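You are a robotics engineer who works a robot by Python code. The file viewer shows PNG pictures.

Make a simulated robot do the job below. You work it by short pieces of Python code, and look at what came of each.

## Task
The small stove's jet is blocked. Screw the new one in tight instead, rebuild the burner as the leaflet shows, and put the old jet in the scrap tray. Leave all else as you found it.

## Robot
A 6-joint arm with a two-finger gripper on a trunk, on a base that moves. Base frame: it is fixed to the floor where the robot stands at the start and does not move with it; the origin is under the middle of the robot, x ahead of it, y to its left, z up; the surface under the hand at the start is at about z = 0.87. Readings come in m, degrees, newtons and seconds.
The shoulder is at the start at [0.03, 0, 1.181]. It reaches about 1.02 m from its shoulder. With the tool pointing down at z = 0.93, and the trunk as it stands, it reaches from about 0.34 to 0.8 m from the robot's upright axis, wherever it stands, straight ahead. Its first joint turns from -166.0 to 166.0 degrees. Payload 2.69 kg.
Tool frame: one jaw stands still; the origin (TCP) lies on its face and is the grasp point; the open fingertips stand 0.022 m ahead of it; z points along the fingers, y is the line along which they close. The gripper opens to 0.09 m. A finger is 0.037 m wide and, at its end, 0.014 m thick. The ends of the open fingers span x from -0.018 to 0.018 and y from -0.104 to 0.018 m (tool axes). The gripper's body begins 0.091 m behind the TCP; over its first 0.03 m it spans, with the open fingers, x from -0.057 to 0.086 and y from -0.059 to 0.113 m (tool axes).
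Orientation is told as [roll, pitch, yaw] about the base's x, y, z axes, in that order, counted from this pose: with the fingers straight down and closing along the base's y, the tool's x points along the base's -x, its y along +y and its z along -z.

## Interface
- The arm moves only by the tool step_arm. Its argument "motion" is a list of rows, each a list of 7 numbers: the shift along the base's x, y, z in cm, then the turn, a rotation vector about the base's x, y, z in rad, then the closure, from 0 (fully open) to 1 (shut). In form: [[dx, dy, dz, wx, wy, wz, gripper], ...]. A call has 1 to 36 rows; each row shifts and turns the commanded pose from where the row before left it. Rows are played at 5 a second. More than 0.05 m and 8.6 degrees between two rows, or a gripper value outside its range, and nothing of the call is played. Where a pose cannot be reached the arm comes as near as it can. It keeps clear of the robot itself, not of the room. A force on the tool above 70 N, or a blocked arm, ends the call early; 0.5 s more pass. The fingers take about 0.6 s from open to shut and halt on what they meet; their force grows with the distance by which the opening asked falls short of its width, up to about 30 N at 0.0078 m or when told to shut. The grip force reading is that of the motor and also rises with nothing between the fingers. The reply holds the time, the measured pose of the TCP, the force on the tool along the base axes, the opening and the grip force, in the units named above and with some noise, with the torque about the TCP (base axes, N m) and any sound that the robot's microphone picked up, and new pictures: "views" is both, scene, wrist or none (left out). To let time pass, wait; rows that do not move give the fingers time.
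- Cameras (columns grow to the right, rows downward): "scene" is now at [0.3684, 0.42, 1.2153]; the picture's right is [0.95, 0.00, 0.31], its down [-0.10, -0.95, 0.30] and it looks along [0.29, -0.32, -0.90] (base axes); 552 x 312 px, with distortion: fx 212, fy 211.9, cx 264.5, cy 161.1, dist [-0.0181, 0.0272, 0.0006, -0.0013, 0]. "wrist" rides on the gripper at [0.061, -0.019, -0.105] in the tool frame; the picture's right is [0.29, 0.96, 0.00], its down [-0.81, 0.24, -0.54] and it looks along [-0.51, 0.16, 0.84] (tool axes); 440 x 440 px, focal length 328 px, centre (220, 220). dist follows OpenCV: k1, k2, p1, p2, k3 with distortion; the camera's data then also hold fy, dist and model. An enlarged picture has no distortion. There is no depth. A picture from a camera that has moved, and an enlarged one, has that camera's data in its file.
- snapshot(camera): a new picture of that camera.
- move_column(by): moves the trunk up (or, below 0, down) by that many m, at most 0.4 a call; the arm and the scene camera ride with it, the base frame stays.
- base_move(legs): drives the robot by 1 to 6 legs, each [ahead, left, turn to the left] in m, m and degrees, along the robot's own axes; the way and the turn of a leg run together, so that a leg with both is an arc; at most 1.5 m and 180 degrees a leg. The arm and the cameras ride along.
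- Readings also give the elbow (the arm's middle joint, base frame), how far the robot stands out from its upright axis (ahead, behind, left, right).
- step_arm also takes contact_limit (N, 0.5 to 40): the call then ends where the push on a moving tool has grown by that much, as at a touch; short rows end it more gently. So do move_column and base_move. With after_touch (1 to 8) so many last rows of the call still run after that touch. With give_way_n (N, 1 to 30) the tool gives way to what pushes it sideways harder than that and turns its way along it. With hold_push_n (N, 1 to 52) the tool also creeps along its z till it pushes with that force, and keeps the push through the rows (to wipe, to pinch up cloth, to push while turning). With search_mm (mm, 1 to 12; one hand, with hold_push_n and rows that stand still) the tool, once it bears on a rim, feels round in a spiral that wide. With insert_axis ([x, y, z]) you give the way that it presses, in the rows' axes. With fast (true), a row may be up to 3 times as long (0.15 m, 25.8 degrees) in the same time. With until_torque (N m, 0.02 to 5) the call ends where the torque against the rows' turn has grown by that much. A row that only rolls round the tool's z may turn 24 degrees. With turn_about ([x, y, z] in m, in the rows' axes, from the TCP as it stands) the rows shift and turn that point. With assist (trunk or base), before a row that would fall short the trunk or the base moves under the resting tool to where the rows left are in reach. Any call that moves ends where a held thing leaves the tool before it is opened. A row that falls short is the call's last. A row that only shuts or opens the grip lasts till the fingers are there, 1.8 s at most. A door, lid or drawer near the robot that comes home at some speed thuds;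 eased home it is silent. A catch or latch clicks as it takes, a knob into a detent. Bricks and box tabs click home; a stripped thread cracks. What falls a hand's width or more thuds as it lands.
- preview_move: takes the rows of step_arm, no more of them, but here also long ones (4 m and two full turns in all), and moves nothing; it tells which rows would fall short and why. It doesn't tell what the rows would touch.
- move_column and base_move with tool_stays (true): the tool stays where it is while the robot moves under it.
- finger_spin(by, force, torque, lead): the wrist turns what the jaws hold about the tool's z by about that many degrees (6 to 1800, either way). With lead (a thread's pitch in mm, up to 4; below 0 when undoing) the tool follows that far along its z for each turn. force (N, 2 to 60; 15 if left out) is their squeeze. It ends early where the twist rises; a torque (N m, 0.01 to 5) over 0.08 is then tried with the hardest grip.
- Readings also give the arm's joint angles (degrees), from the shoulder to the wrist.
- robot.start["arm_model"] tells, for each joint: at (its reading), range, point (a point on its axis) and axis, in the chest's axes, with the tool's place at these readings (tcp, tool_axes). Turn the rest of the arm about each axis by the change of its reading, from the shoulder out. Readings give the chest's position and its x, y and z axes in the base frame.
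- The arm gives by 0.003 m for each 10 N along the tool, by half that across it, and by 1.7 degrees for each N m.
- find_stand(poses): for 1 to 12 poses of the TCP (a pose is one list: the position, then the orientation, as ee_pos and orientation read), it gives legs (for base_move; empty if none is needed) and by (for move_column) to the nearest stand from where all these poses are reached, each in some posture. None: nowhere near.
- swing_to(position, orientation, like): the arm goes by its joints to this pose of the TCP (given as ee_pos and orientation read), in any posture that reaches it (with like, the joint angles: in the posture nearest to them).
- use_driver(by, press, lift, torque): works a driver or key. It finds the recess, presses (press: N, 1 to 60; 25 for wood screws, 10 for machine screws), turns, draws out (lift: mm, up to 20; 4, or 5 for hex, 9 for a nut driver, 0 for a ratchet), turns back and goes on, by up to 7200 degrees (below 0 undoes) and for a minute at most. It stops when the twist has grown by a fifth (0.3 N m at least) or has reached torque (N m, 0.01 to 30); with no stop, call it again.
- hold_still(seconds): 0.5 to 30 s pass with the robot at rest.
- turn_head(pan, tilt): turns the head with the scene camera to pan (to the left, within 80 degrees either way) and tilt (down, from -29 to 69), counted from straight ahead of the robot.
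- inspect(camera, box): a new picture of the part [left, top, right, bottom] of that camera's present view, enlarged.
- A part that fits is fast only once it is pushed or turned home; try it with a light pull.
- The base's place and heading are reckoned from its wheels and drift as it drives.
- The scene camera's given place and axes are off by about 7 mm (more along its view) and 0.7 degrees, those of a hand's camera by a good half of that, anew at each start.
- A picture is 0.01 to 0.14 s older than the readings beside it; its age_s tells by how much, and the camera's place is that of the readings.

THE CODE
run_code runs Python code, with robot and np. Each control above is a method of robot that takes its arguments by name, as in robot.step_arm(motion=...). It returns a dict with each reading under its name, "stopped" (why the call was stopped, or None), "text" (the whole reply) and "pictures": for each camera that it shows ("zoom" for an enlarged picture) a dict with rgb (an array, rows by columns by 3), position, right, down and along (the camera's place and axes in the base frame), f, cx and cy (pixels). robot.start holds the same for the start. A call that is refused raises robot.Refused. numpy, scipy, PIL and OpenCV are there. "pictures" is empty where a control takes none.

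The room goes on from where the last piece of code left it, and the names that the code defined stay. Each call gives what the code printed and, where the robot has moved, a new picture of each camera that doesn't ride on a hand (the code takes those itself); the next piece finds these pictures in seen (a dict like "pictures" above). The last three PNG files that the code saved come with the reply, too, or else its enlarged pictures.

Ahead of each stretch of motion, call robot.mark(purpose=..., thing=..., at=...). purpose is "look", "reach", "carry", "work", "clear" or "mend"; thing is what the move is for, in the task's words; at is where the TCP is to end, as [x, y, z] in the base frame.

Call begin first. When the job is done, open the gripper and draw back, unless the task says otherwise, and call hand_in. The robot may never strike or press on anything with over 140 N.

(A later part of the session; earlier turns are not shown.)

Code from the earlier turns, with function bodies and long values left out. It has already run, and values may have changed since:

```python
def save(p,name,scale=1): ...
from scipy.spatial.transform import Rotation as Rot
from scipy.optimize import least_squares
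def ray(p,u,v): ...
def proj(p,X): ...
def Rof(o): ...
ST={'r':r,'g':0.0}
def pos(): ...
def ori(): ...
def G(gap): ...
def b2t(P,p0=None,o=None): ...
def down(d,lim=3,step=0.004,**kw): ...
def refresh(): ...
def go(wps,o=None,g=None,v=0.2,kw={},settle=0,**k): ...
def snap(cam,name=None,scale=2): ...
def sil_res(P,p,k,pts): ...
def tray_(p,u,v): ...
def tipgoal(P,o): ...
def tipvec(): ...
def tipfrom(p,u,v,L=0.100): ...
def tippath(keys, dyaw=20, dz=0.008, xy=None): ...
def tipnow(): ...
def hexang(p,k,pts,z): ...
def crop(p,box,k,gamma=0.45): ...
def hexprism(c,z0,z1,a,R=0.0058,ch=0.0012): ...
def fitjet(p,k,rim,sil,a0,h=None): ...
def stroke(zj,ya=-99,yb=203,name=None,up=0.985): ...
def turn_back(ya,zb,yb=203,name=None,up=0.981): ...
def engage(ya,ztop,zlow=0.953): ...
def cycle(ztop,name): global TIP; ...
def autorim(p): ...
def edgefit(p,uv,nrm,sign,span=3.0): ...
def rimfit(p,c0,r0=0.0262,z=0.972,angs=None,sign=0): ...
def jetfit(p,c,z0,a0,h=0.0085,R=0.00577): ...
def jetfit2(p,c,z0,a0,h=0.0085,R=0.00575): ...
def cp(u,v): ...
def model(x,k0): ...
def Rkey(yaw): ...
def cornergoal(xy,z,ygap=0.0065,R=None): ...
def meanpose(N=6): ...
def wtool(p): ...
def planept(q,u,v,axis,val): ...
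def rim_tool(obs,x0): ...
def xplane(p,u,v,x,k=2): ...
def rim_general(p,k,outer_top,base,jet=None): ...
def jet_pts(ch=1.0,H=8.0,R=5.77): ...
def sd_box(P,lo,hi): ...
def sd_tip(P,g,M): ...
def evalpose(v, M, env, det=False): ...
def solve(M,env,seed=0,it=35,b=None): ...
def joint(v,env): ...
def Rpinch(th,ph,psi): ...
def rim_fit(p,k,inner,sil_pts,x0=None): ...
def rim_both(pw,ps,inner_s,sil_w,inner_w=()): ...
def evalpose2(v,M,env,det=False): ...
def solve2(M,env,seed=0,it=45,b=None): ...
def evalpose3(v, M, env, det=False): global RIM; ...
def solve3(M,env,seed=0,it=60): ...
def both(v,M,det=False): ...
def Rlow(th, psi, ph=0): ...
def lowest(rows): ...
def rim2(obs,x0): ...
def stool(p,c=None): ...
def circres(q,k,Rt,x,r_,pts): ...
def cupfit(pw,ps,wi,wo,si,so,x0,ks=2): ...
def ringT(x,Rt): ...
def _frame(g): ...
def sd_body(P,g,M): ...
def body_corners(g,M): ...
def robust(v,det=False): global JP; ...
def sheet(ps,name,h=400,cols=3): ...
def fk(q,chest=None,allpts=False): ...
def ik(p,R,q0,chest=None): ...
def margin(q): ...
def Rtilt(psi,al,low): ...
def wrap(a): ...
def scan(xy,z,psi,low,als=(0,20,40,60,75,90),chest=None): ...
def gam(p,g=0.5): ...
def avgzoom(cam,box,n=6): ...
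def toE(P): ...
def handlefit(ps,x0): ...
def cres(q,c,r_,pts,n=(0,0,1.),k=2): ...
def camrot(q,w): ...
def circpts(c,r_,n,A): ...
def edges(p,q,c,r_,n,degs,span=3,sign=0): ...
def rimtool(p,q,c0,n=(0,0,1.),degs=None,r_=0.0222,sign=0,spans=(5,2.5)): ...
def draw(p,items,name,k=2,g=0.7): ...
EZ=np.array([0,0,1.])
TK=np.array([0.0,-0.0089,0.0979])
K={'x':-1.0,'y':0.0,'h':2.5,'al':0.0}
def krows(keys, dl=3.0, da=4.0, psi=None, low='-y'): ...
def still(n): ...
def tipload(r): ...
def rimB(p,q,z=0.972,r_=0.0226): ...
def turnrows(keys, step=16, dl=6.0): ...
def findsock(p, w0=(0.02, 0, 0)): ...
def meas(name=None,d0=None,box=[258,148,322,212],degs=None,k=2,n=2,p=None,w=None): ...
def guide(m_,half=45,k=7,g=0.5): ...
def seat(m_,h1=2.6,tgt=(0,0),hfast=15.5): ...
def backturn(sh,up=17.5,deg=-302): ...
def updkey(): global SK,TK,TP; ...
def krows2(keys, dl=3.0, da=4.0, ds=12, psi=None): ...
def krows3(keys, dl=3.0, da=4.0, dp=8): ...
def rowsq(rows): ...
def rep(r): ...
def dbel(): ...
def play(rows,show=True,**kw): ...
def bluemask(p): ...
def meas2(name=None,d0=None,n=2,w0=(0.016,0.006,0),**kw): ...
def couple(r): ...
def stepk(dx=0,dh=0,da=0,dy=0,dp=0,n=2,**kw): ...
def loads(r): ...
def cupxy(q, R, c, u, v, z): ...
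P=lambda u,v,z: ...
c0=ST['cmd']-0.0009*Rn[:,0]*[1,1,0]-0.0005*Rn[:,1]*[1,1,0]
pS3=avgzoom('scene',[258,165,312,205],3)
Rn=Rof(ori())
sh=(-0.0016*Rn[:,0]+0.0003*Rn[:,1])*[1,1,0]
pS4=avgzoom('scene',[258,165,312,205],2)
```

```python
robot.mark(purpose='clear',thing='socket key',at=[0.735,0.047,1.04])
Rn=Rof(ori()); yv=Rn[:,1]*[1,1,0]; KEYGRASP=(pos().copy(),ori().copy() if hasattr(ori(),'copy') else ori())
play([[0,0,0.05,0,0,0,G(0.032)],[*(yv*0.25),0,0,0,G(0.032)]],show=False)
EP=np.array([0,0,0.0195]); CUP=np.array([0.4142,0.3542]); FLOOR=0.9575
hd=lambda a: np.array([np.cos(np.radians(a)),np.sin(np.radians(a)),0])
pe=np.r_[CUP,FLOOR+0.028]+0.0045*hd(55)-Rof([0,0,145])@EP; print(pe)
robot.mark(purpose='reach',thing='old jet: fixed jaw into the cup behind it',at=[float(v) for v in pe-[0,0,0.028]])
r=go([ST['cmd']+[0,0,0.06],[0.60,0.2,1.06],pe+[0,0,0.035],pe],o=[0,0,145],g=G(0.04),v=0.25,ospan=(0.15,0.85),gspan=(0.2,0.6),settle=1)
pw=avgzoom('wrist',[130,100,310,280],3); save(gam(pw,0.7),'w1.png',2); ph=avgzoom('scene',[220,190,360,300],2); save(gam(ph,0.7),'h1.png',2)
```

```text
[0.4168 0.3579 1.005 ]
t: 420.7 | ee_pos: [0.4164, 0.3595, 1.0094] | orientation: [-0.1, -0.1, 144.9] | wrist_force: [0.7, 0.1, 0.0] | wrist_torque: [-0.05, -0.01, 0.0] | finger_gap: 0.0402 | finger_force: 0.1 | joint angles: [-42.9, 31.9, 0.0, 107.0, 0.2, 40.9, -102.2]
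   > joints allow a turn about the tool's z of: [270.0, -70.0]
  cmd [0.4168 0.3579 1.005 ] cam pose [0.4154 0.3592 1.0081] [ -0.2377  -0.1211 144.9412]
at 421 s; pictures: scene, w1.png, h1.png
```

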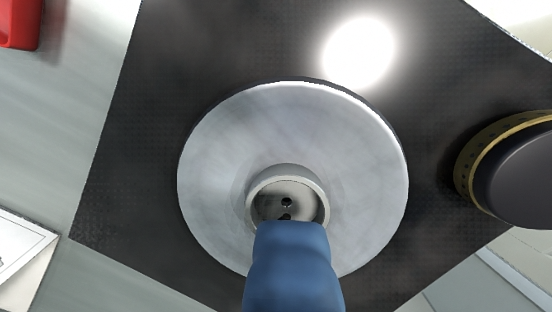

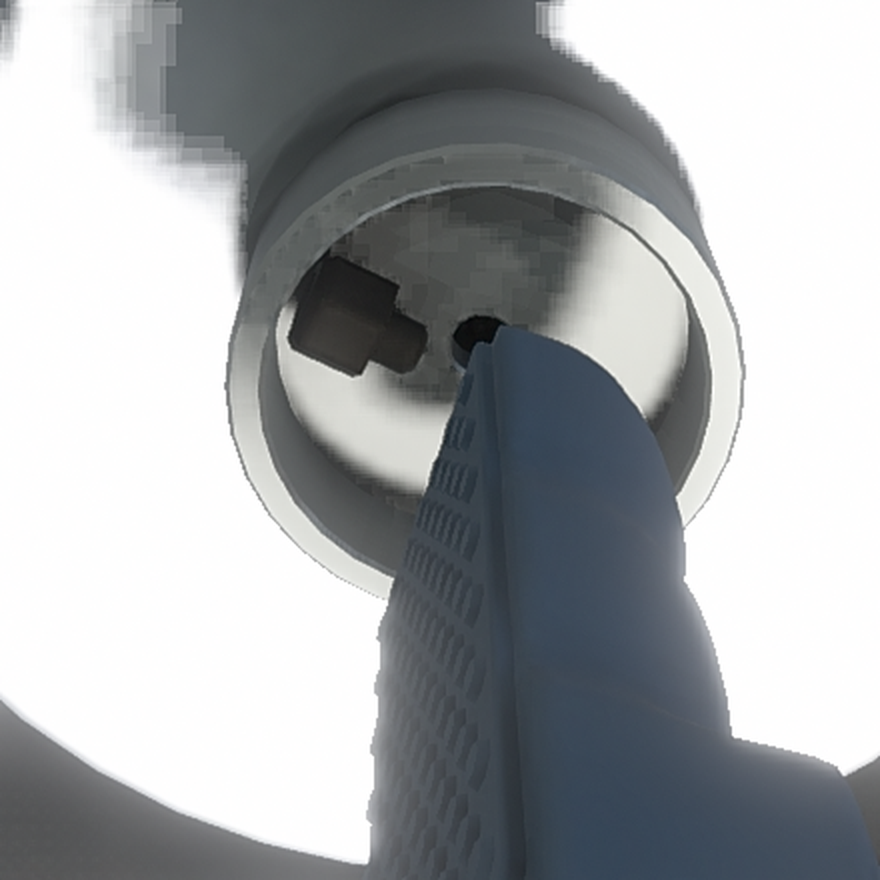

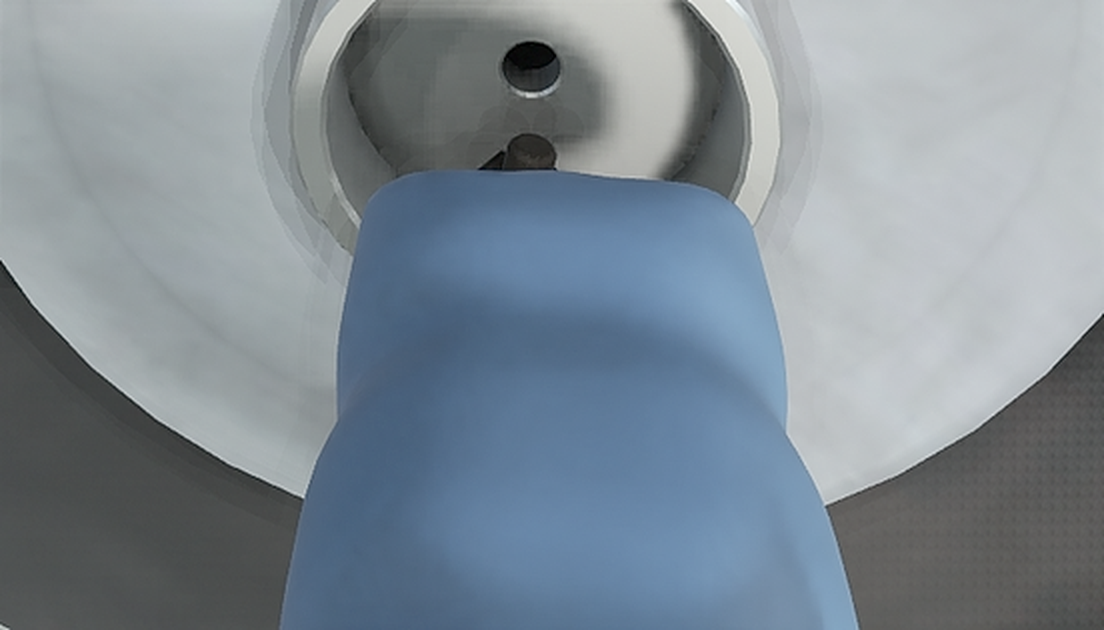

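```python
print(ST)
print(K,TK,EP,CUP,FLOOR)
s=snap('scene','s.png',2)
w=snap('wrist','w.png',2)
pw=avgzoom('wrist',[130,100,310,280],4); save(pw,'pw.png',2)
print(pw['rgb'].shape)
```

```text
{'r': {'stopped': None, 'text': "t: 420.7\nee_pos: [0.4164, 0.3595, 1.0094]\norientation: [-0.1, -0.1, 144.9]\nwrist_force: [0.7, 0.1, 0.0]\nwrist_torque: [-0.05, -0.01, 0.0]\nfinger_gap: 0.0402\nfinger_force: 0.1\njoint angles: [-42.9, 31.9, 0.0, 107.0, 0.2, 40.9, -102.2]\nelbow: [0.2103, 0.1707, 1.5049]\njoints allow a turn about the tool's z of: [270.0, -70.0]\ntrunk travel left (down, up): [-0.25, 0.29]\nrobot x, y, heading: [0.0003, -0.0028, -0.2]\nstands out: [0.5, 0.27, 0.422, 0.27]\nchest position: [0.0026, 0.0027, 1.1809]\nchest axes: [[1.0, 0.0, -0.0024], [0.0, 1.0, -0.0018], [0.0024, 0.0018, 1.0]]\nhead pan, tilt: [5.0, 19.9]", 't': 420.7, 'ee_pos': [0.41542242419994035, 0.35917089377361555, 1.0080512044768928], 'orientation': [-0.2377219142686299, -0.12107027501046402, 144.9412339487889], 'wrist_force': [0.7, 0.1, 0.0], 'wrist_torque': [-0.05, -0.01, 0.0], 'finger_gap': 0.0402, 'finger_force': 0.1, 'joint angles': [-42.9, 31.9, 0.0, 107.0, 0.2, 40.9, -102.2], 'elbow': [0.2103, 0.1707, 1.5049], "joints allow a turn about the tool's z of": [270.0, -70.0], 'trunk travel left (down, up)': [-0.25, 0.29], 'robot x, y, heading': [0.0003, -0.0028, -0.2], 'stands out': [0.5, 0.27, 0.422, 0.27], 'chest position': [0.0026, 0.0027, 1.1809], 'chest axes': [[1.0, 0.0, -0.0024], [0.0, 1.0, -0.0018], [0.0024, 0.0018, 1.0]], 'head pan, tilt': [5.0, 19.9], 'pictures': {}}, 'g': 0.5555555555555556, 'cmd': array([0.4168, 0.3579, 1.005 ]), 'cmdR': array([[ 0.8192, -0.5736, -0.    ],
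       [-0.5736, -0.8192,  0.    ],
       [-0.    , -0.    , -1.    ]])}
{'x': np.float64(-6.0), 'y': np.float64(0.0), 'h': np.float64(32.0), 'al': np.float64(-14.0), 'sp': 0, 'psi': np.float64(230.0)} [ 0.005  -0.0087  0.0977] [0.     0.     0.0195] [0.4142 0.3542] 0.9575
(440, 440, 3)
at 421 s; pictures: s.png, w.png, pw.png
```

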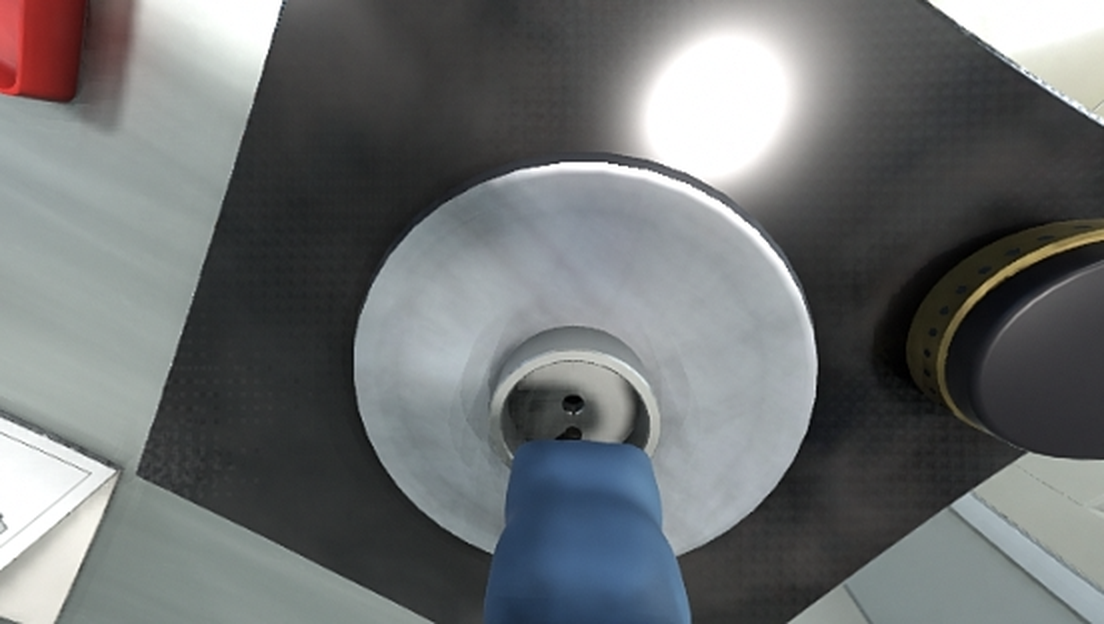

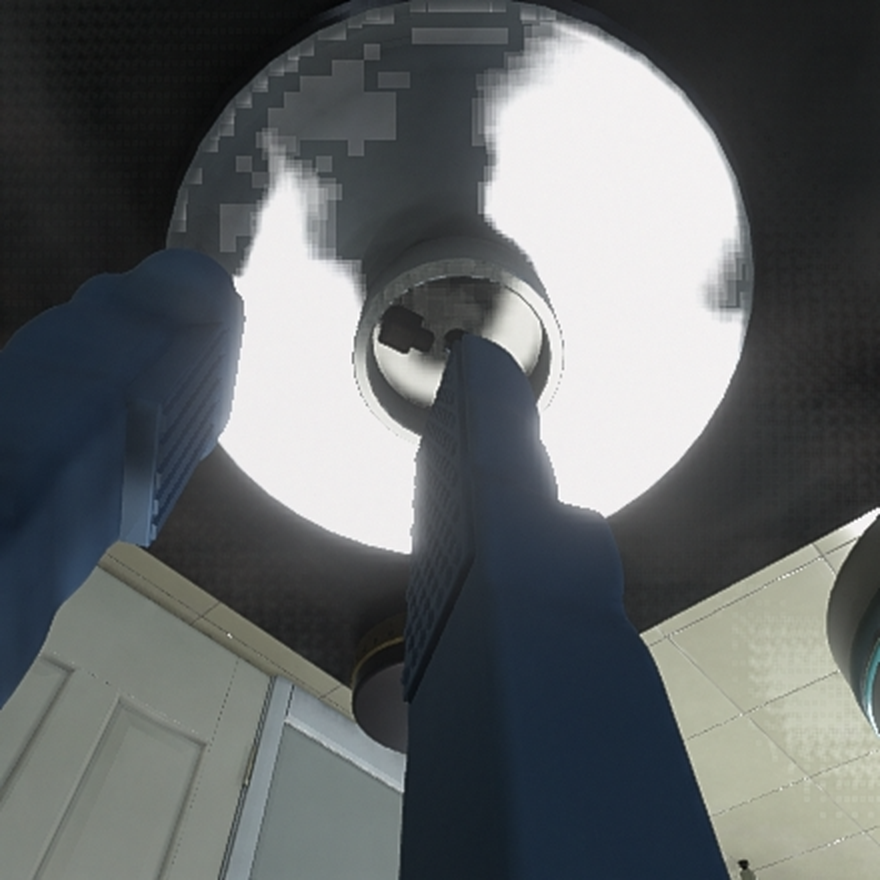

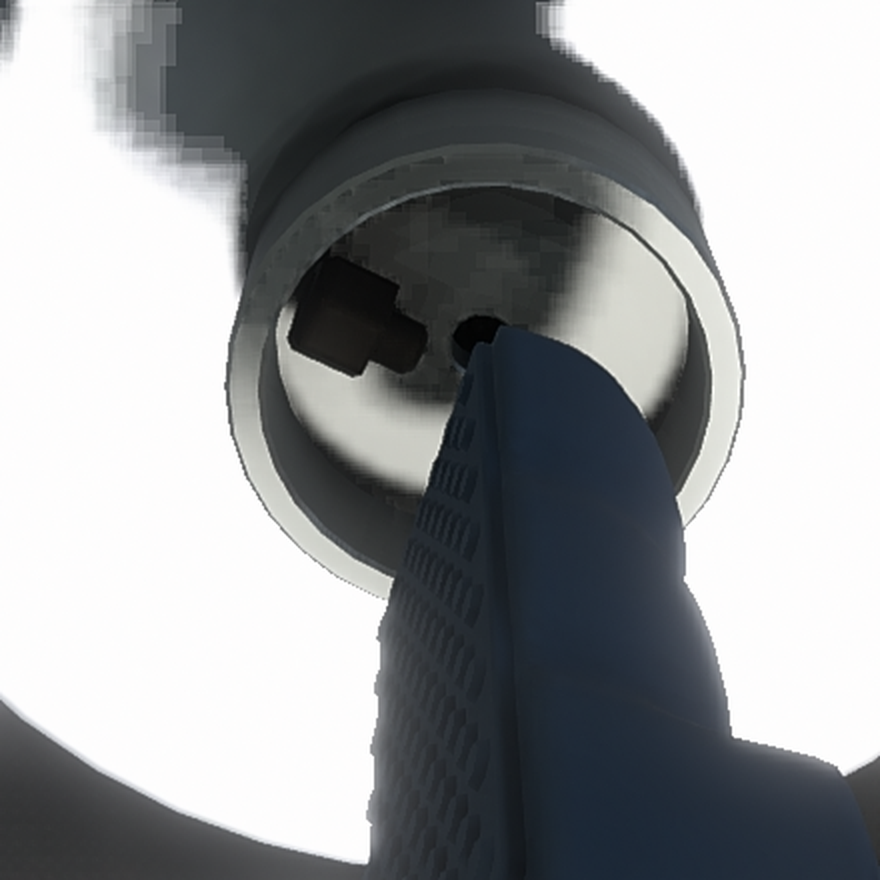

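```python
q=wtool(pw)
c0=b2t([CUP[0],CUP[1],0.9715]); print('c0',c0*1000)
for r_,degs in [(0.0222,np.r_[-80:81:5]),(0.0228,np.r_[-80:81:5]),(0.0262,np.r_[-100:101:5])]:
    try:
        c,res,E=rimtool(pw,q,c0,degs=degs,r_=r_); print(r_,c*1000,res)
    except Exception as e: print('err',e)
```

```text
c0 [ 1.932   4.9228 36.5271]
0.0222 [ 1.4998  5.8787 34.039 ] 0.03748384795866644
0.0228 [ 5.9426  1.3508 20.651 ] 0.13178199602092988
0.0262 [ 2.3342  4.3293 32.4545] 0.0452215903206446
at 421 s; pictures: none, as the robot has not moved
```

```python
A=np.radians(np.r_[0:360:4])
# joint fit inner+outer rim
ci,_,Ei=rimtool(pw,q,np.array([1.8,5.0,33.5])/1000,degs=np.r_[-170:100:5],r_=0.0222,spans=(4,2.5))
co,_,Eo=rimtool(pw,q,np.array([1.8,5.0,33.5])/1000,degs=np.r_[-170:100:5],r_=0.0262,spans=(4,2.5))
print(ci*1000,co*1000)
s=least_squares(lambda x:np.r_[cres(q,x[:3],x[3],Ei,(0,0,1.),1),cres(q,x[:3],0.0262,Eo,(0,0,1.),1)],np.r_[ci,0.0222],x_scale=1e-3,loss='cauchy',f_scale=0.15); print(s.x*1000,np.median(np.abs(s.fun)))
c=s.x[:3]
fl=c+[0,0,0.014]
items=[(proj(q,circpts(c,s.x[3],(0,0,1),A)),'red'),(proj(q,circpts(c,0.0262,(0,0,1),A)),'yellow'),(proj(q,circpts(fl,0.0222,(0,0,1),A)),'cyan'),(proj(q,circpts(fl,0.00385,(0,0,1),A[::3])),'lime')]
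box=np.array([[x,y,19.5] for x in np.linspace(-17.5,17.5,15) for y in (0,13)])/1000
items.append((proj(q,box),'magenta'))
draw(pw,items,'o.png',2,0.6)
```

```text
[ 1.4627  5.8238 33.9587] [ 0.3242  6.1134 37.7287]
[-0.2057  6.3779 37.8549 22.7812] 0.15455755654823072
at 421 s; pictures: o.png
```

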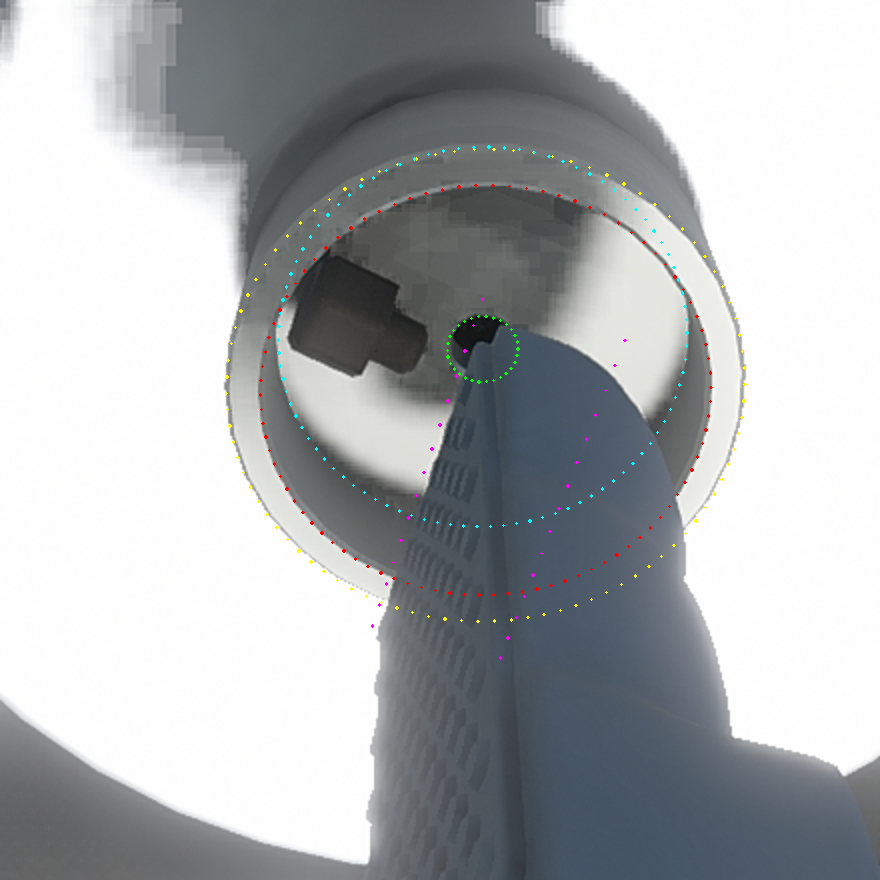

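```python
TK=EP.copy()
K.update(x=-6.2,y=0.0,h=32.3,al=0.0,psi=235.0)
robot.mark(purpose='reach',thing='old jet lying in the burner cup',at=[0.4148,0.3570,0.977])
r=play(krows3([(-3.4,22,0,0,235),(-3.4,8,0,0,235)],dl=4)+still(1),contact_limit=4)
pw=avgzoom('wrist',[130,130,310,310],3); q=wtool(pw)
ci,_,Ei=rimtool(pw,q,np.array([0,3.8,14])/1000,degs=np.r_[-170:-20:5],r_=0.0228,spans=(5,2.5))
print(ci*1000)
c=ci; fl=c+[0,0,0.014]
items=[(proj(q,circpts(c,0.0228,(0,0,1),A)),'red'),(proj(q,circpts(c,0.0262,(0,0,1),A)),'yellow'),(proj(q,circpts(fl,0.0222,(0,0,1),A)),'cyan')]
draw(pw,items,'o.png',2,0.6)
```

```text
t: 422.5 | ee_pos: [0.4145, 0.3567, 0.9825] | orientation: [-0.1, -0.1, 144.9] | wrist_force: [1.0, -0.2, -0.3] | wrist_torque: [0.0, -0.02, 0.01] | finger_gap: 0.0402 | finger_force: 0.0 | joint angles: [-42.8, 34.1, 0.0, 108.2, 0.2, 37.5, -102.3]
   > joints allow a turn about the tool's z of: [270.0, -70.0]
[-1.381   3.2781 14.4   ]
at 423 s; pictures: scene, o.png
```

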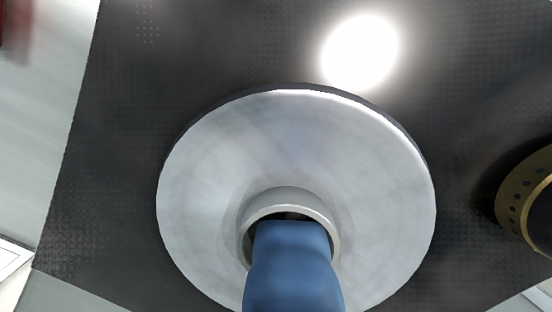

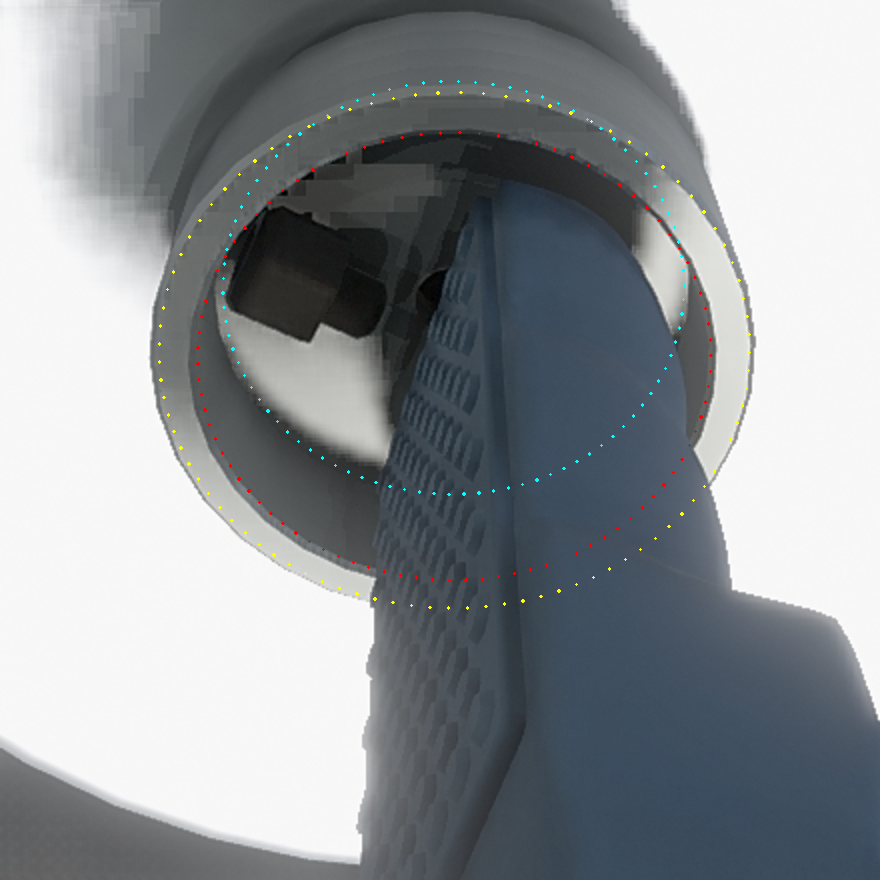

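```python
c_before=ST['cmd'].copy()
r=down(0.011,lim=2.0,step=0.002)
print(ST['cmd'],c_before, refresh())
pw=avgzoom('wrist',[130,140,310,320],3); save(pw,'pw.png',2)
```

```text
t: 424.0 | ee_pos: [0.4154, 0.3558, 0.9785] | orientation: [-0.1, -0.1, 144.9] | wrist_force: [-1.0, -0.3, 1.6] | wrist_torque: [0.0, 0.01, -0.01] | finger_gap: 0.0402 | finger_force: 0.2 | joint angles: [-42.7, 34.6, 0.0, 108.2, 0.2, 37.0, -102.4] | stopped: stopped in row 5: the force on the tool changed by as much as was asked; the commanded pose now lies on the row's line, as far along as the tool got
   > joints allow a turn about the tool's z of: [270.0, -70.0]
   > stopped in row 5: the force on the tool changed by as much as was asked; the commanded pose now lies on the row's line, as far along as the tool got
[0.4154 0.3558 0.9785] [0.4152 0.3556 0.9807] (array([0.4145, 0.3552, 0.9768]), array([ -0.1639,  -0.0795, 144.9594]))
at 424 s; pictures: scene, pw.png
```

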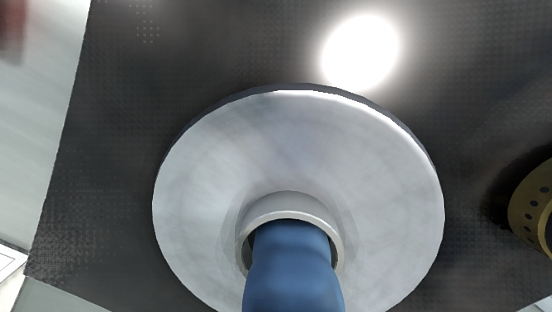

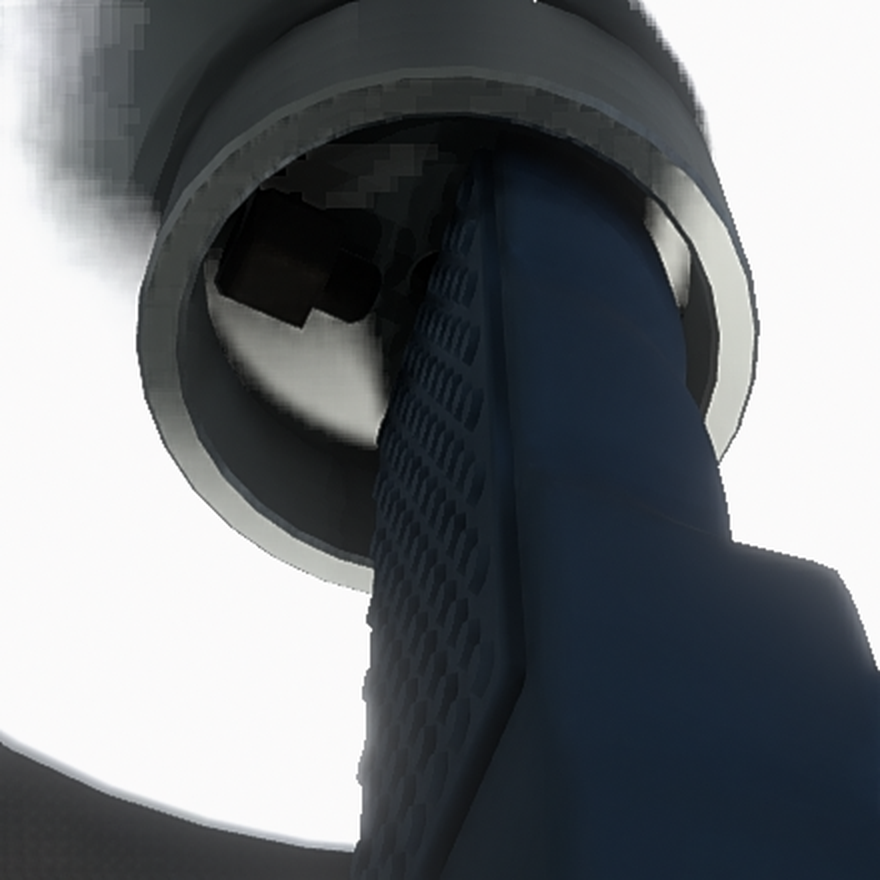

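```python
K.update(x=-3.3,h=0.0)
robot.mark(purpose='work',thing='old jet: push it against the cup wall to scoop it out',at=[0.4185,0.3605,0.978])
r=play(krows3([(-3.8,1.0,0,0,235),(-12.5,1.2,-2,0,235)],dl=1.3)+still(1),contact_limit=3)
print(ST['cmd'],refresh())
pw=avgzoom('wrist',[130,140,310,320],3); crop(pw,[0,0,440,440],2,0.55).save('pw.png')
q=wtool(pw)
co,_,Eo=rimtool(pw,q,np.array([-0.5,9,5.5])/1000,degs=np.r_[-200:-20:5],r_=0.0262,spans=(8,4,2.5)); print(co*1000)
```

```text
t: 426.2 | ee_pos: [0.4186, 0.3607, 0.9787] | orientation: [-1.6, -0.3, 144.9] | wrist_force: [-1.6, -1.9, 0.2] | wrist_torque: [-0.03, 0.04, -0.01] | finger_gap: 0.0402 | finger_force: 0.0 | joint angles: [-42.6, 34.6, 0.0, 108.1, 0.9, 35.7, -103.1] | stopped: stopped in row 9: the force on the tool changed by as much as was asked; the commanded pose now lies on the row's line, as far along as the tool got
   > joints allow a turn about the tool's z of: [270.0, -70.0]
   > stopped in row 9: the force on the tool changed by as much as was asked; the commanded pose now lies on the row's line, as far along as the tool got
[0.4186 0.3607 0.9787] (array([0.4197, 0.3605, 0.9797]), array([ -1.6682,  -0.1828, 144.8977]))
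[-1.3947  8.8121  7.863 ]
at 426 s; pictures: scene, pw.png
```

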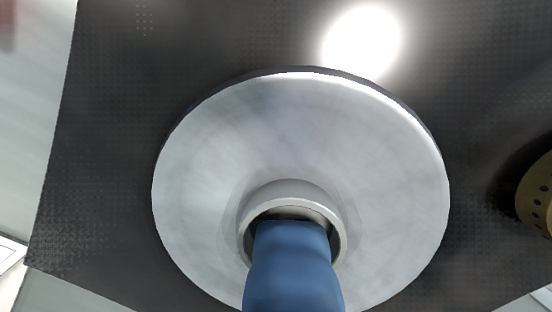

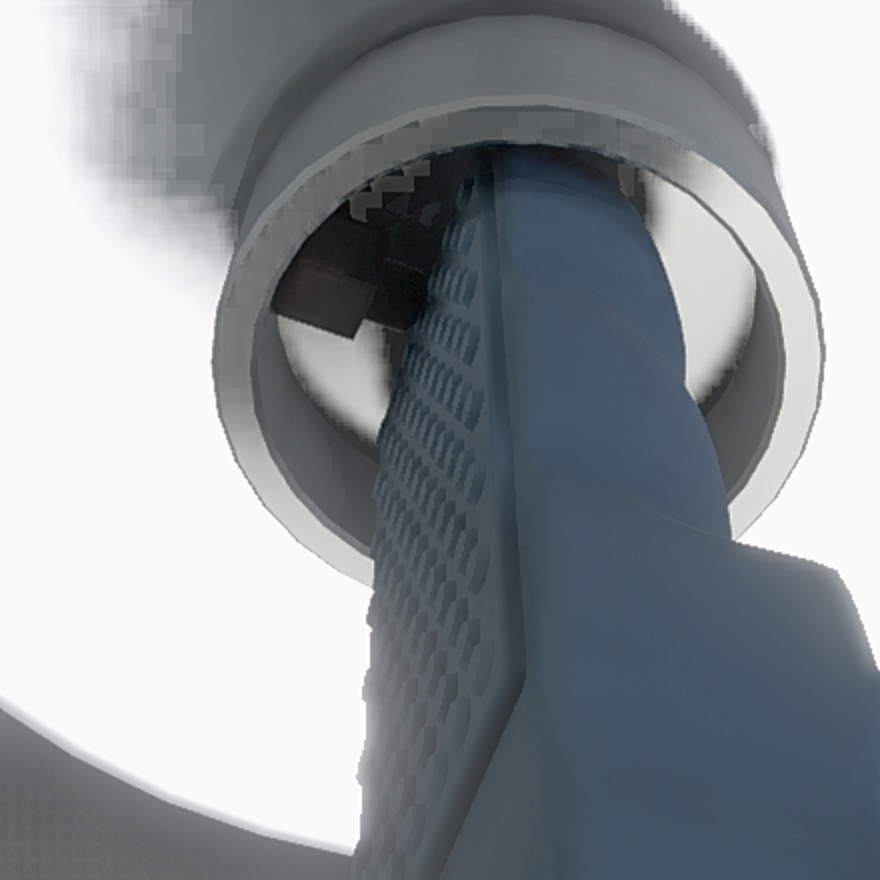

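```python
TK=np.array([0,0,0.0175]); K.update(x=-9.0,h=2.8,al=-1.7)
d55=[np.cos(np.radians(55)),np.sin(np.radians(55)),0]
r=play(still(2)+krows3([(-9.0,7.8,-12,0,235)],dl=0.5)+still(1),hold_push_n=4,insert_axis=d55)
print(ST['cmd'],refresh())
def look(name='pw.png',box=[130,140,310,320],g=0.55):
    p=avgzoom('wrist',box,3); crop(p,[0,0,440,440],2,g).save(name); return p
pw=look()
```

```text
t: 429.2 | ee_pos: [0.4175, 0.3582, 0.9831] | orientation: [-11.5, -0.4, 145.1] | wrist_force: [-1.6, -2.4, -1.4] | wrist_torque: [-0.08, 0.02, 0.0] | finger_gap: 0.0402 | finger_force: 0.0 | joint angles: [-41.4, 30.6, 0.0, 116.2, 7.9, 22.1, -110.6]
   > joints allow a turn about the tool's z of: [280.0, -60.0]
[0.4175 0.3582 0.9831] (array([0.4172, 0.3573, 0.9831]), array([-11.5598,  -0.2374, 145.0906]))
at 429 s; pictures: scene, pw.png
```

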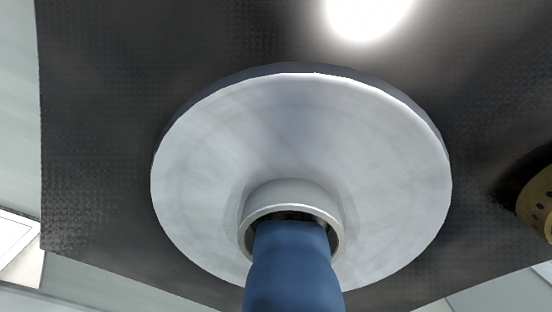

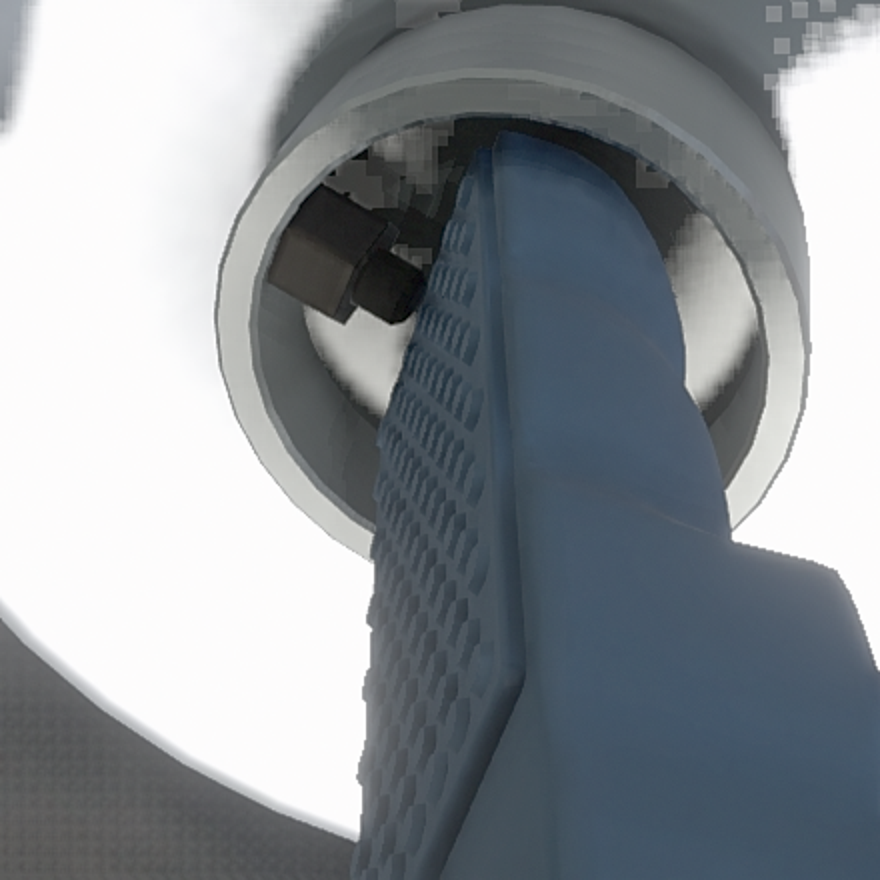

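```python
pj=avgzoom('wrist',[172,165,232,225],5); crop(pj,[0,0,440,440],2,0.5).save('pj.png')
q=wtool(pw); nz=Rof(ori()).T@np.array([0,0,-1.]); print(nz)
co,res,Eo=rimtool(pw,q,np.array([-1,8,11])/1000,n=nz,degs=np.r_[-200:20:5],r_=0.0262,spans=(10,4,2.5)); print(co*1000,res)
ci,res,Ei=rimtool(pw,q,co,n=nz,degs=np.r_[-200:20:5],r_=0.0228,spans=(4,2.5)); print(ci*1000,res)
draw(pw,[(proj(q,circpts(co,0.0262,nz,A)),'yellow'),(proj(q,circpts(ci,0.0228,nz,A)),'red')],'o.png',2,0.6)
```

```text
[0.0041 0.2004 0.9797]
[-2.7394  7.7772 12.3677] 0.09174581338163706
[-1.8955  7.5227 10.9046] 0.052456941011001096
at 429 s; pictures: pj.png, o.png
```

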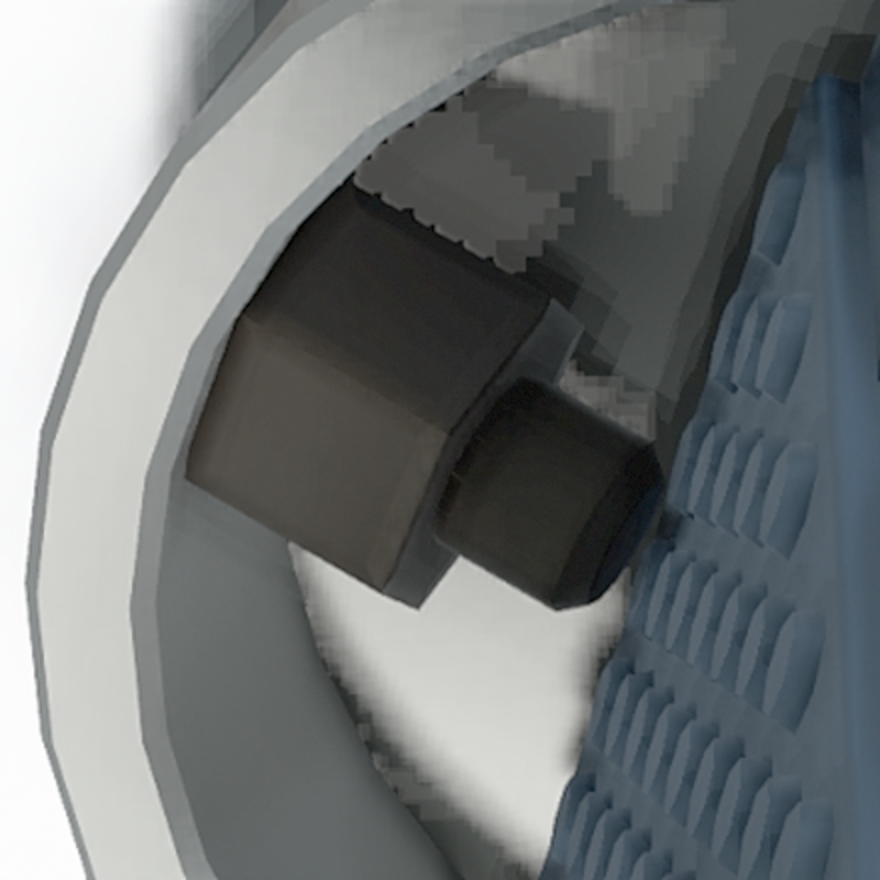

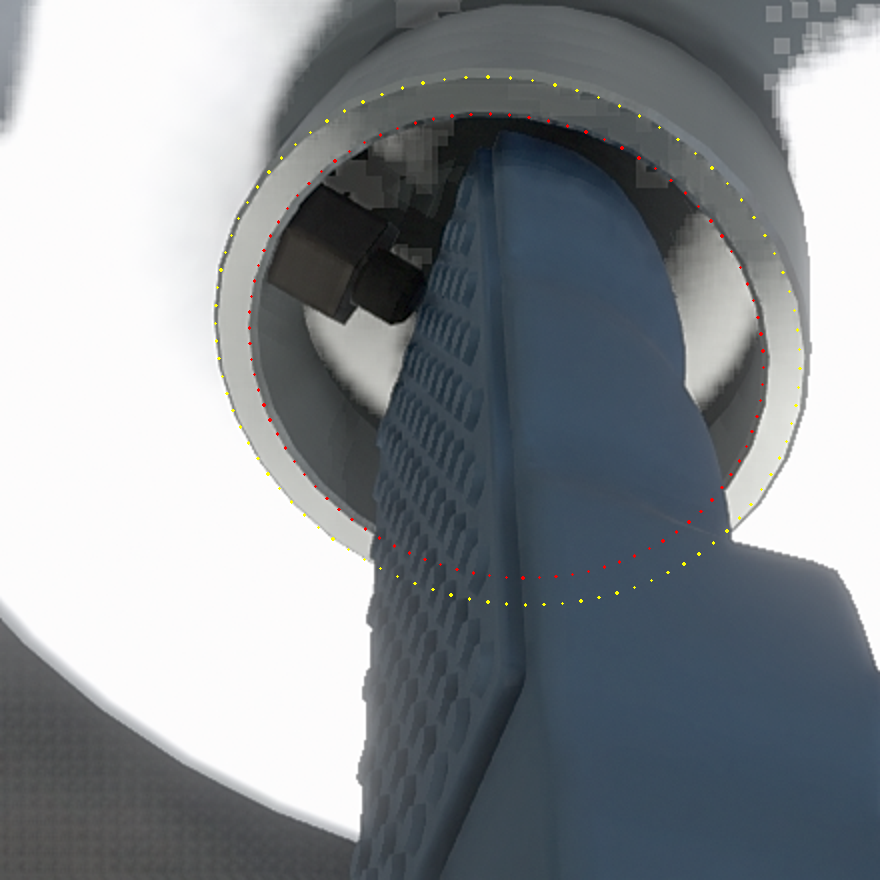

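```python
def jetpts(x):
    # x: centre of head's underside (3), rotvec(3); local z from head to shank
    R=Rot.from_rotvec(x[3:]).as_matrix(); rr=0.005774
    hx=np.array([[rr*np.cos(a),rr*np.sin(a),0] for a in np.radians(np.r_[0:360:60])])
    P=np.r_[hx,hx+[0,0,-0.0075],[[0,0,0.005]]]
    return x[:3]+P@R.T,R
qj=wtool(pj)
obs={0:(419,608),1:(385,590),2:(447,432),3:(552,298),4:(585,330),7:(187,478),8:(243,315),9:(350,180),12:(630,535)}
best=None
for flip in (1,-1):
  for a0 in range(0,360,60):
    R0=Rot.from_rotvec([-np.pi/2,0,0])*Rot.from_rotvec([0,0,np.radians(a0)])
    def idx(k): return k if (flip==1 or k==12) else ((-k)%6+6*(k//6))
    def f(x):
        P,R=jetpts(x); uv=proj(qj,P)*2
        return np.r_[np.concatenate([uv[idx(k)]-np.array(v) for k,v in obs.items()])]
    s=least_squares(f,np.r_[0,-0.005,0.015,R0.as_rotvec()],x_scale=[1e-3]*3+[.1]*3)
    if best is None or s.cost<best.cost: best=s
print(best.cost,best.fun.round(1)); P,R=jetpts(best.x); print(P*1000, R[:,2])
cc=ci
Rb=Rof(ori()); d55=np.array(d55)
rel=(P-cc)@Rb.T*1000
print('radial, side, height vs rim'); print(np.c_[rel@d55,rel@np.cross(EZ,d55),rel[:,2]].round(1)); print('axis elev',np.degrees(np.arcsin((Rb@R[:,2])[2])))
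e=(EP-cc)@Rb.T*1000; print('pad edge',e@d55,e[2])
```

```text
164.8762166331981 [ 8.1 -0.6  4.1 -0.9  5.4  1.2  0.8  4.2 -0.3  1.3 -5.5 -8.6 -3.  -2.7 -6.4  4.5 -3.2  1.5]
[[ -8.2261  -5.0988  21.9306]
 [ -5.3829  -2.9405  26.469 ]
 [  0.3744  -2.522   26.3362]
 [  3.2885  -4.2619  21.665 ]
 [  0.4453  -6.4202  17.1266]
 [ -5.312   -6.8387  17.2594]
 [ -7.6583 -11.9842  24.8494]
 [ -4.8151  -9.8259  29.3878]
 [  0.9422  -9.4074  29.255 ]
 [  3.8563 -11.1473  24.5838]
 [  1.0131 -13.3056  20.0454]
 [ -4.7442 -13.7241  20.1782]
 [ -2.8473  -0.0901  19.852 ]] [-0.0757  0.918  -0.3892]
Traceback (most recent call last):
  File "code202", line 21, in <module>
    Rb=Rof(ori()); d55=np.array(d55)
  File "code8", line 3, in Rof
    def Rof(o): return Rot.from_euler('xyz',o,degrees=True).as_matrix()@R0
                       ~~~~~~~~~~~~~~~~~~~~~~~~~~~~~~~~~~~~~~~~~~~~~~~~^~~
ValueError: matmul: Input operand 1 does not have enough dimensions (has 0, gufunc core with signature (n?,k),(k,m?)->(n?,m?) requires 1)
at 429 s; pictures: none, as the robot has not moved
```

```python
R0=np.diag([-1.,1,-1]); print(Rof([0,0,145]).round(4))
def fitjet(qj,obs,x0=(0,-0.005,0.015),pad=True):
  out=[]
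  for flip in (1,-1):
    best=None
    for a0 in range(0,360,60):
        Ra=Rot.from_rotvec([-np.pi/2,0,0])*Rot.from_rotvec([0,0,np.radians(a0)])
        def idx(k): return k if (flip==1 or k==12) else ((-k)%6+6*(k//6))
        def f(x):
            P,R=jetpts(x); uv=proj(qj,P)*2
            return np.r_[np.concatenate([uv[idx(k)]-np.array(v) for k,v in obs.items()])]
        s=least_squares(f,np.r_[x0,Ra.as_rotvec()],x_scale=[1e-3]*3+[.1]*3)
        if best is None or s.cost<best.cost: best=s
    out.append(best)
  return out
Rb=Rof(ori()); d55=np.array(d55); cc=ci
for b in fitjet(qj,obs):
    print(b.cost,b.fun.round(1)); P,R=jetpts(b.x); print(P[12]*1000,R[:,2])
    rel=(P-cc)@Rb.T*1000
    print(np.c_[rel@d55,rel@np.cross(EZ,d55),rel[:,2]].round(1)); print('axis elev',np.degrees(np.arcsin((Rb@R[:,2])[2])))
e=(EP-cc)@Rb.T*1000; print('pad edge',e@d55,e[2])
```

```text
[[ 0.8192 -0.5736  0.    ]
 [-0.5736 -0.8192  0.    ]
 [ 0.      0.     -1.    ]]
248.6044365588992 [ 4.3  7.4  4.5 -5.4  4.8  0.7 -2.6  6.5  4.4 -5.2 -6.6 -9.5  4.1  1.2 -8.   3.6 -5.   0.7]
[-2.9371 -0.1245 20.0462] [-0.2863  0.958   0.0178]
[[ 13.9   2.9  -1.6]
 [ 15.7   5.2  -6.6]
 [ 15.8   1.9 -11.4]
 [ 14.1  -3.6 -11.1]
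 [ 12.3  -5.8  -6.1]
 [ 12.2  -2.6  -1.4]
 [ 20.9   0.8  -0. ]
 [ 22.7   3.   -5. ]
 [ 22.8  -0.2  -9.8]
 [ 21.1  -5.7  -9.6]
 [ 19.3  -8.   -4.6]
 [ 19.2  -4.7   0.2]
 [  9.3   1.1  -7.4]]
axis elev -12.016523410679817
164.8762166331981 [ 8.1 -0.6  4.1 -0.9  5.4  1.2  0.8  4.2 -0.3  1.3 -5.5 -8.6 -3.  -2.7 -6.4  4.5 -3.2  1.5]
[-2.8473 -0.0901 19.852 ] [-0.0757  0.918  -0.3892]
[[ 14.6   6.4  -8.2]
 [ 13.4   3.6 -13.1]
 [ 12.9  -2.2 -13.1]
 [ 13.7  -5.1  -8.2]
 [ 14.9  -2.3  -3.3]
 [ 15.3   3.5  -3.3]
 [ 21.9   5.8  -9.7]
 [ 20.7   3.  -14.6]
 [ 20.3  -2.7 -14.6]
 [ 21.   -5.7  -9.7]
 [ 22.2  -2.9  -4.8]
 [ 22.7   2.9  -4.8]
 [  9.2   1.   -7.2]]
axis elev 11.397833364655128
pad edge 9.095470470191623 -6.921341567103833
at 429 s; pictures: none, as the robot has not moved
```

```python
o_,d_=ray(qj,187/2,478/2)
items=[]
for h in range(0,8):
    t=((ci+nz*h/1000-o_)@nz)/(d_@nz); X=o_+d_*t
    up=X-nz*(h-0.6)/1000; dn=X+nz*(14-h)/1000
    items+=[(proj(qj,up),'red' if h%2 else 'yellow'),(proj(qj,dn),'cyan' if h%2 else 'lime')]
    print(h,proj(qj,up)[0]*2,proj(qj,dn)[0]*2,np.linalg.norm((X-ci)-nz*((X-ci)@nz))*1000)
for z in (15.5,17.5,19.5,22):
    items.append((proj(qj,np.array([[x,0,z] for x in np.linspace(-17,17,18)])/1000),'magenta'))
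draw(pj,items,'o.png',2,0.5)
```

```text
0 [192.8242 469.5799] [312.721  296.2437] 21.643427138283222
1 [183.1251 483.602 ] [303.5217 309.5433] 21.826679969904312
2 [173.4653 497.5673] [294.3568 322.793 ] 22.02387687006062
3 [163.8446 511.4761] [285.2262 335.9932] 22.23464683612227
4 [154.2627 525.3287] [276.1298 349.144 ] 22.45860772904444
5 [144.7193 539.1256] [267.0673 362.2459] 22.695369042772338
6 [135.2144 552.8671] [258.0384 375.2989] 22.944534523687455
7 [125.7476 566.5534] [249.0432 388.3035] 23.205704615250596
at 429 s; pictures: o.png
```

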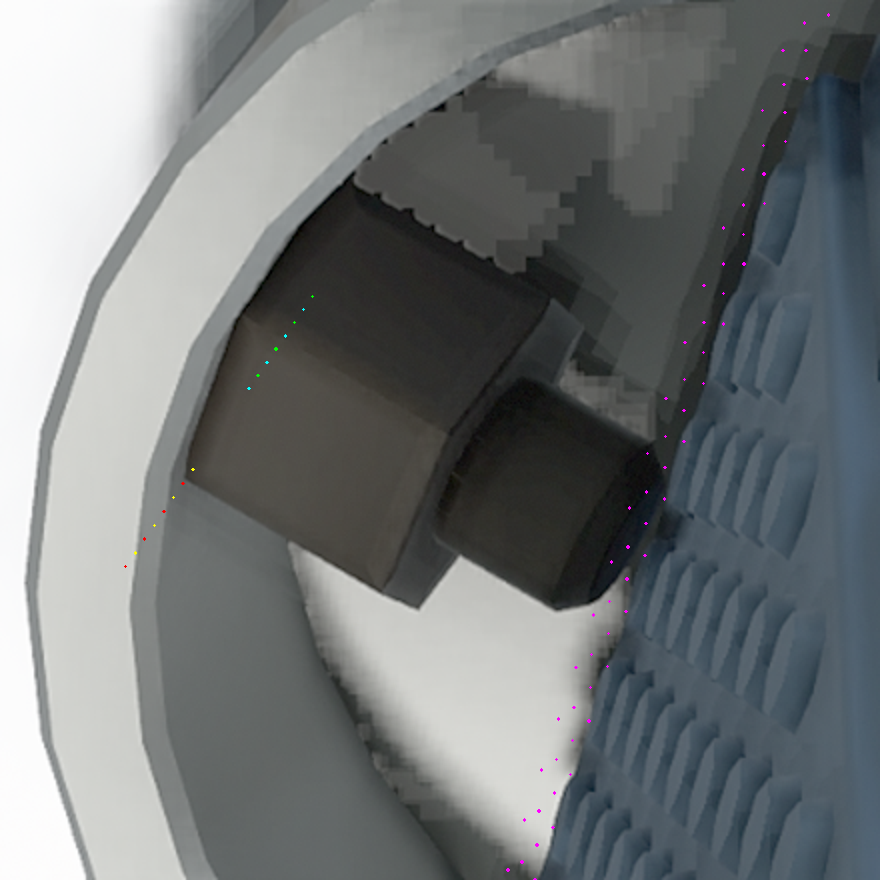

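```python
r=play(krows3([(K['x'],K['h']+2.5,-12,0,235)],dl=0.5)+still(1),hold_push_n=4,insert_axis=list(d55))
print(ST['cmd'],refresh())
def state(c0=(-2,7.5,13),box=[172,160,232,220]):
    global pw,pj,ci,nz,qj
    pw=avgzoom('wrist',[130,135,310,315],3); q=wtool(pw); Rb=Rof(ori()); nz=Rb.T@np.array([0,0,-1.])
    ci,res,Ei=rimtool(pw,q,np.array(c0)/1000,n=nz,degs=np.r_[-200:20:5],r_=0.0228,spans=(5,3,2.5))
    e=(EP-ci)@Rb.T*1000; print('ci',ci*1000,res,'pad edge radial %.1f height vs rim %.1f'%(e@d55,e[2]))
    draw(pw,[(proj(q,circpts(ci,0.0228,nz,A)),'red')],'o.png',2,0.6)
    pj=avgzoom('wrist',box,4); crop(pj,[0,0,440,440],2,0.5).save('pj.png'); qj=wtool(pj)
state()
```

```text
t: 430.7 | ee_pos: [0.418, 0.3579, 0.9865] | orientation: [-11.5, -0.4, 145.1] | wrist_force: [-1.8, -2.9, 0.5] | wrist_torque: [-0.06, 0.04, 0.0] | finger_gap: 0.0402 | finger_force: 0.0 | joint angles: [-41.4, 30.3, 0.0, 116.2, 7.8, 22.4, -110.6]
   > joints allow a turn about the tool's z of: [280.0, -60.0]
[0.418  0.3579 0.9865] (array([0.4167, 0.3561, 0.9854]), array([-11.59  ,  -0.2595, 145.0787]))
ci [-1.3906  8.0136 13.2392] 0.038544352440040425 pad edge radial 9.1 height vs rim -4.5
at 431 s; pictures: scene, o.png, pj.png
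```

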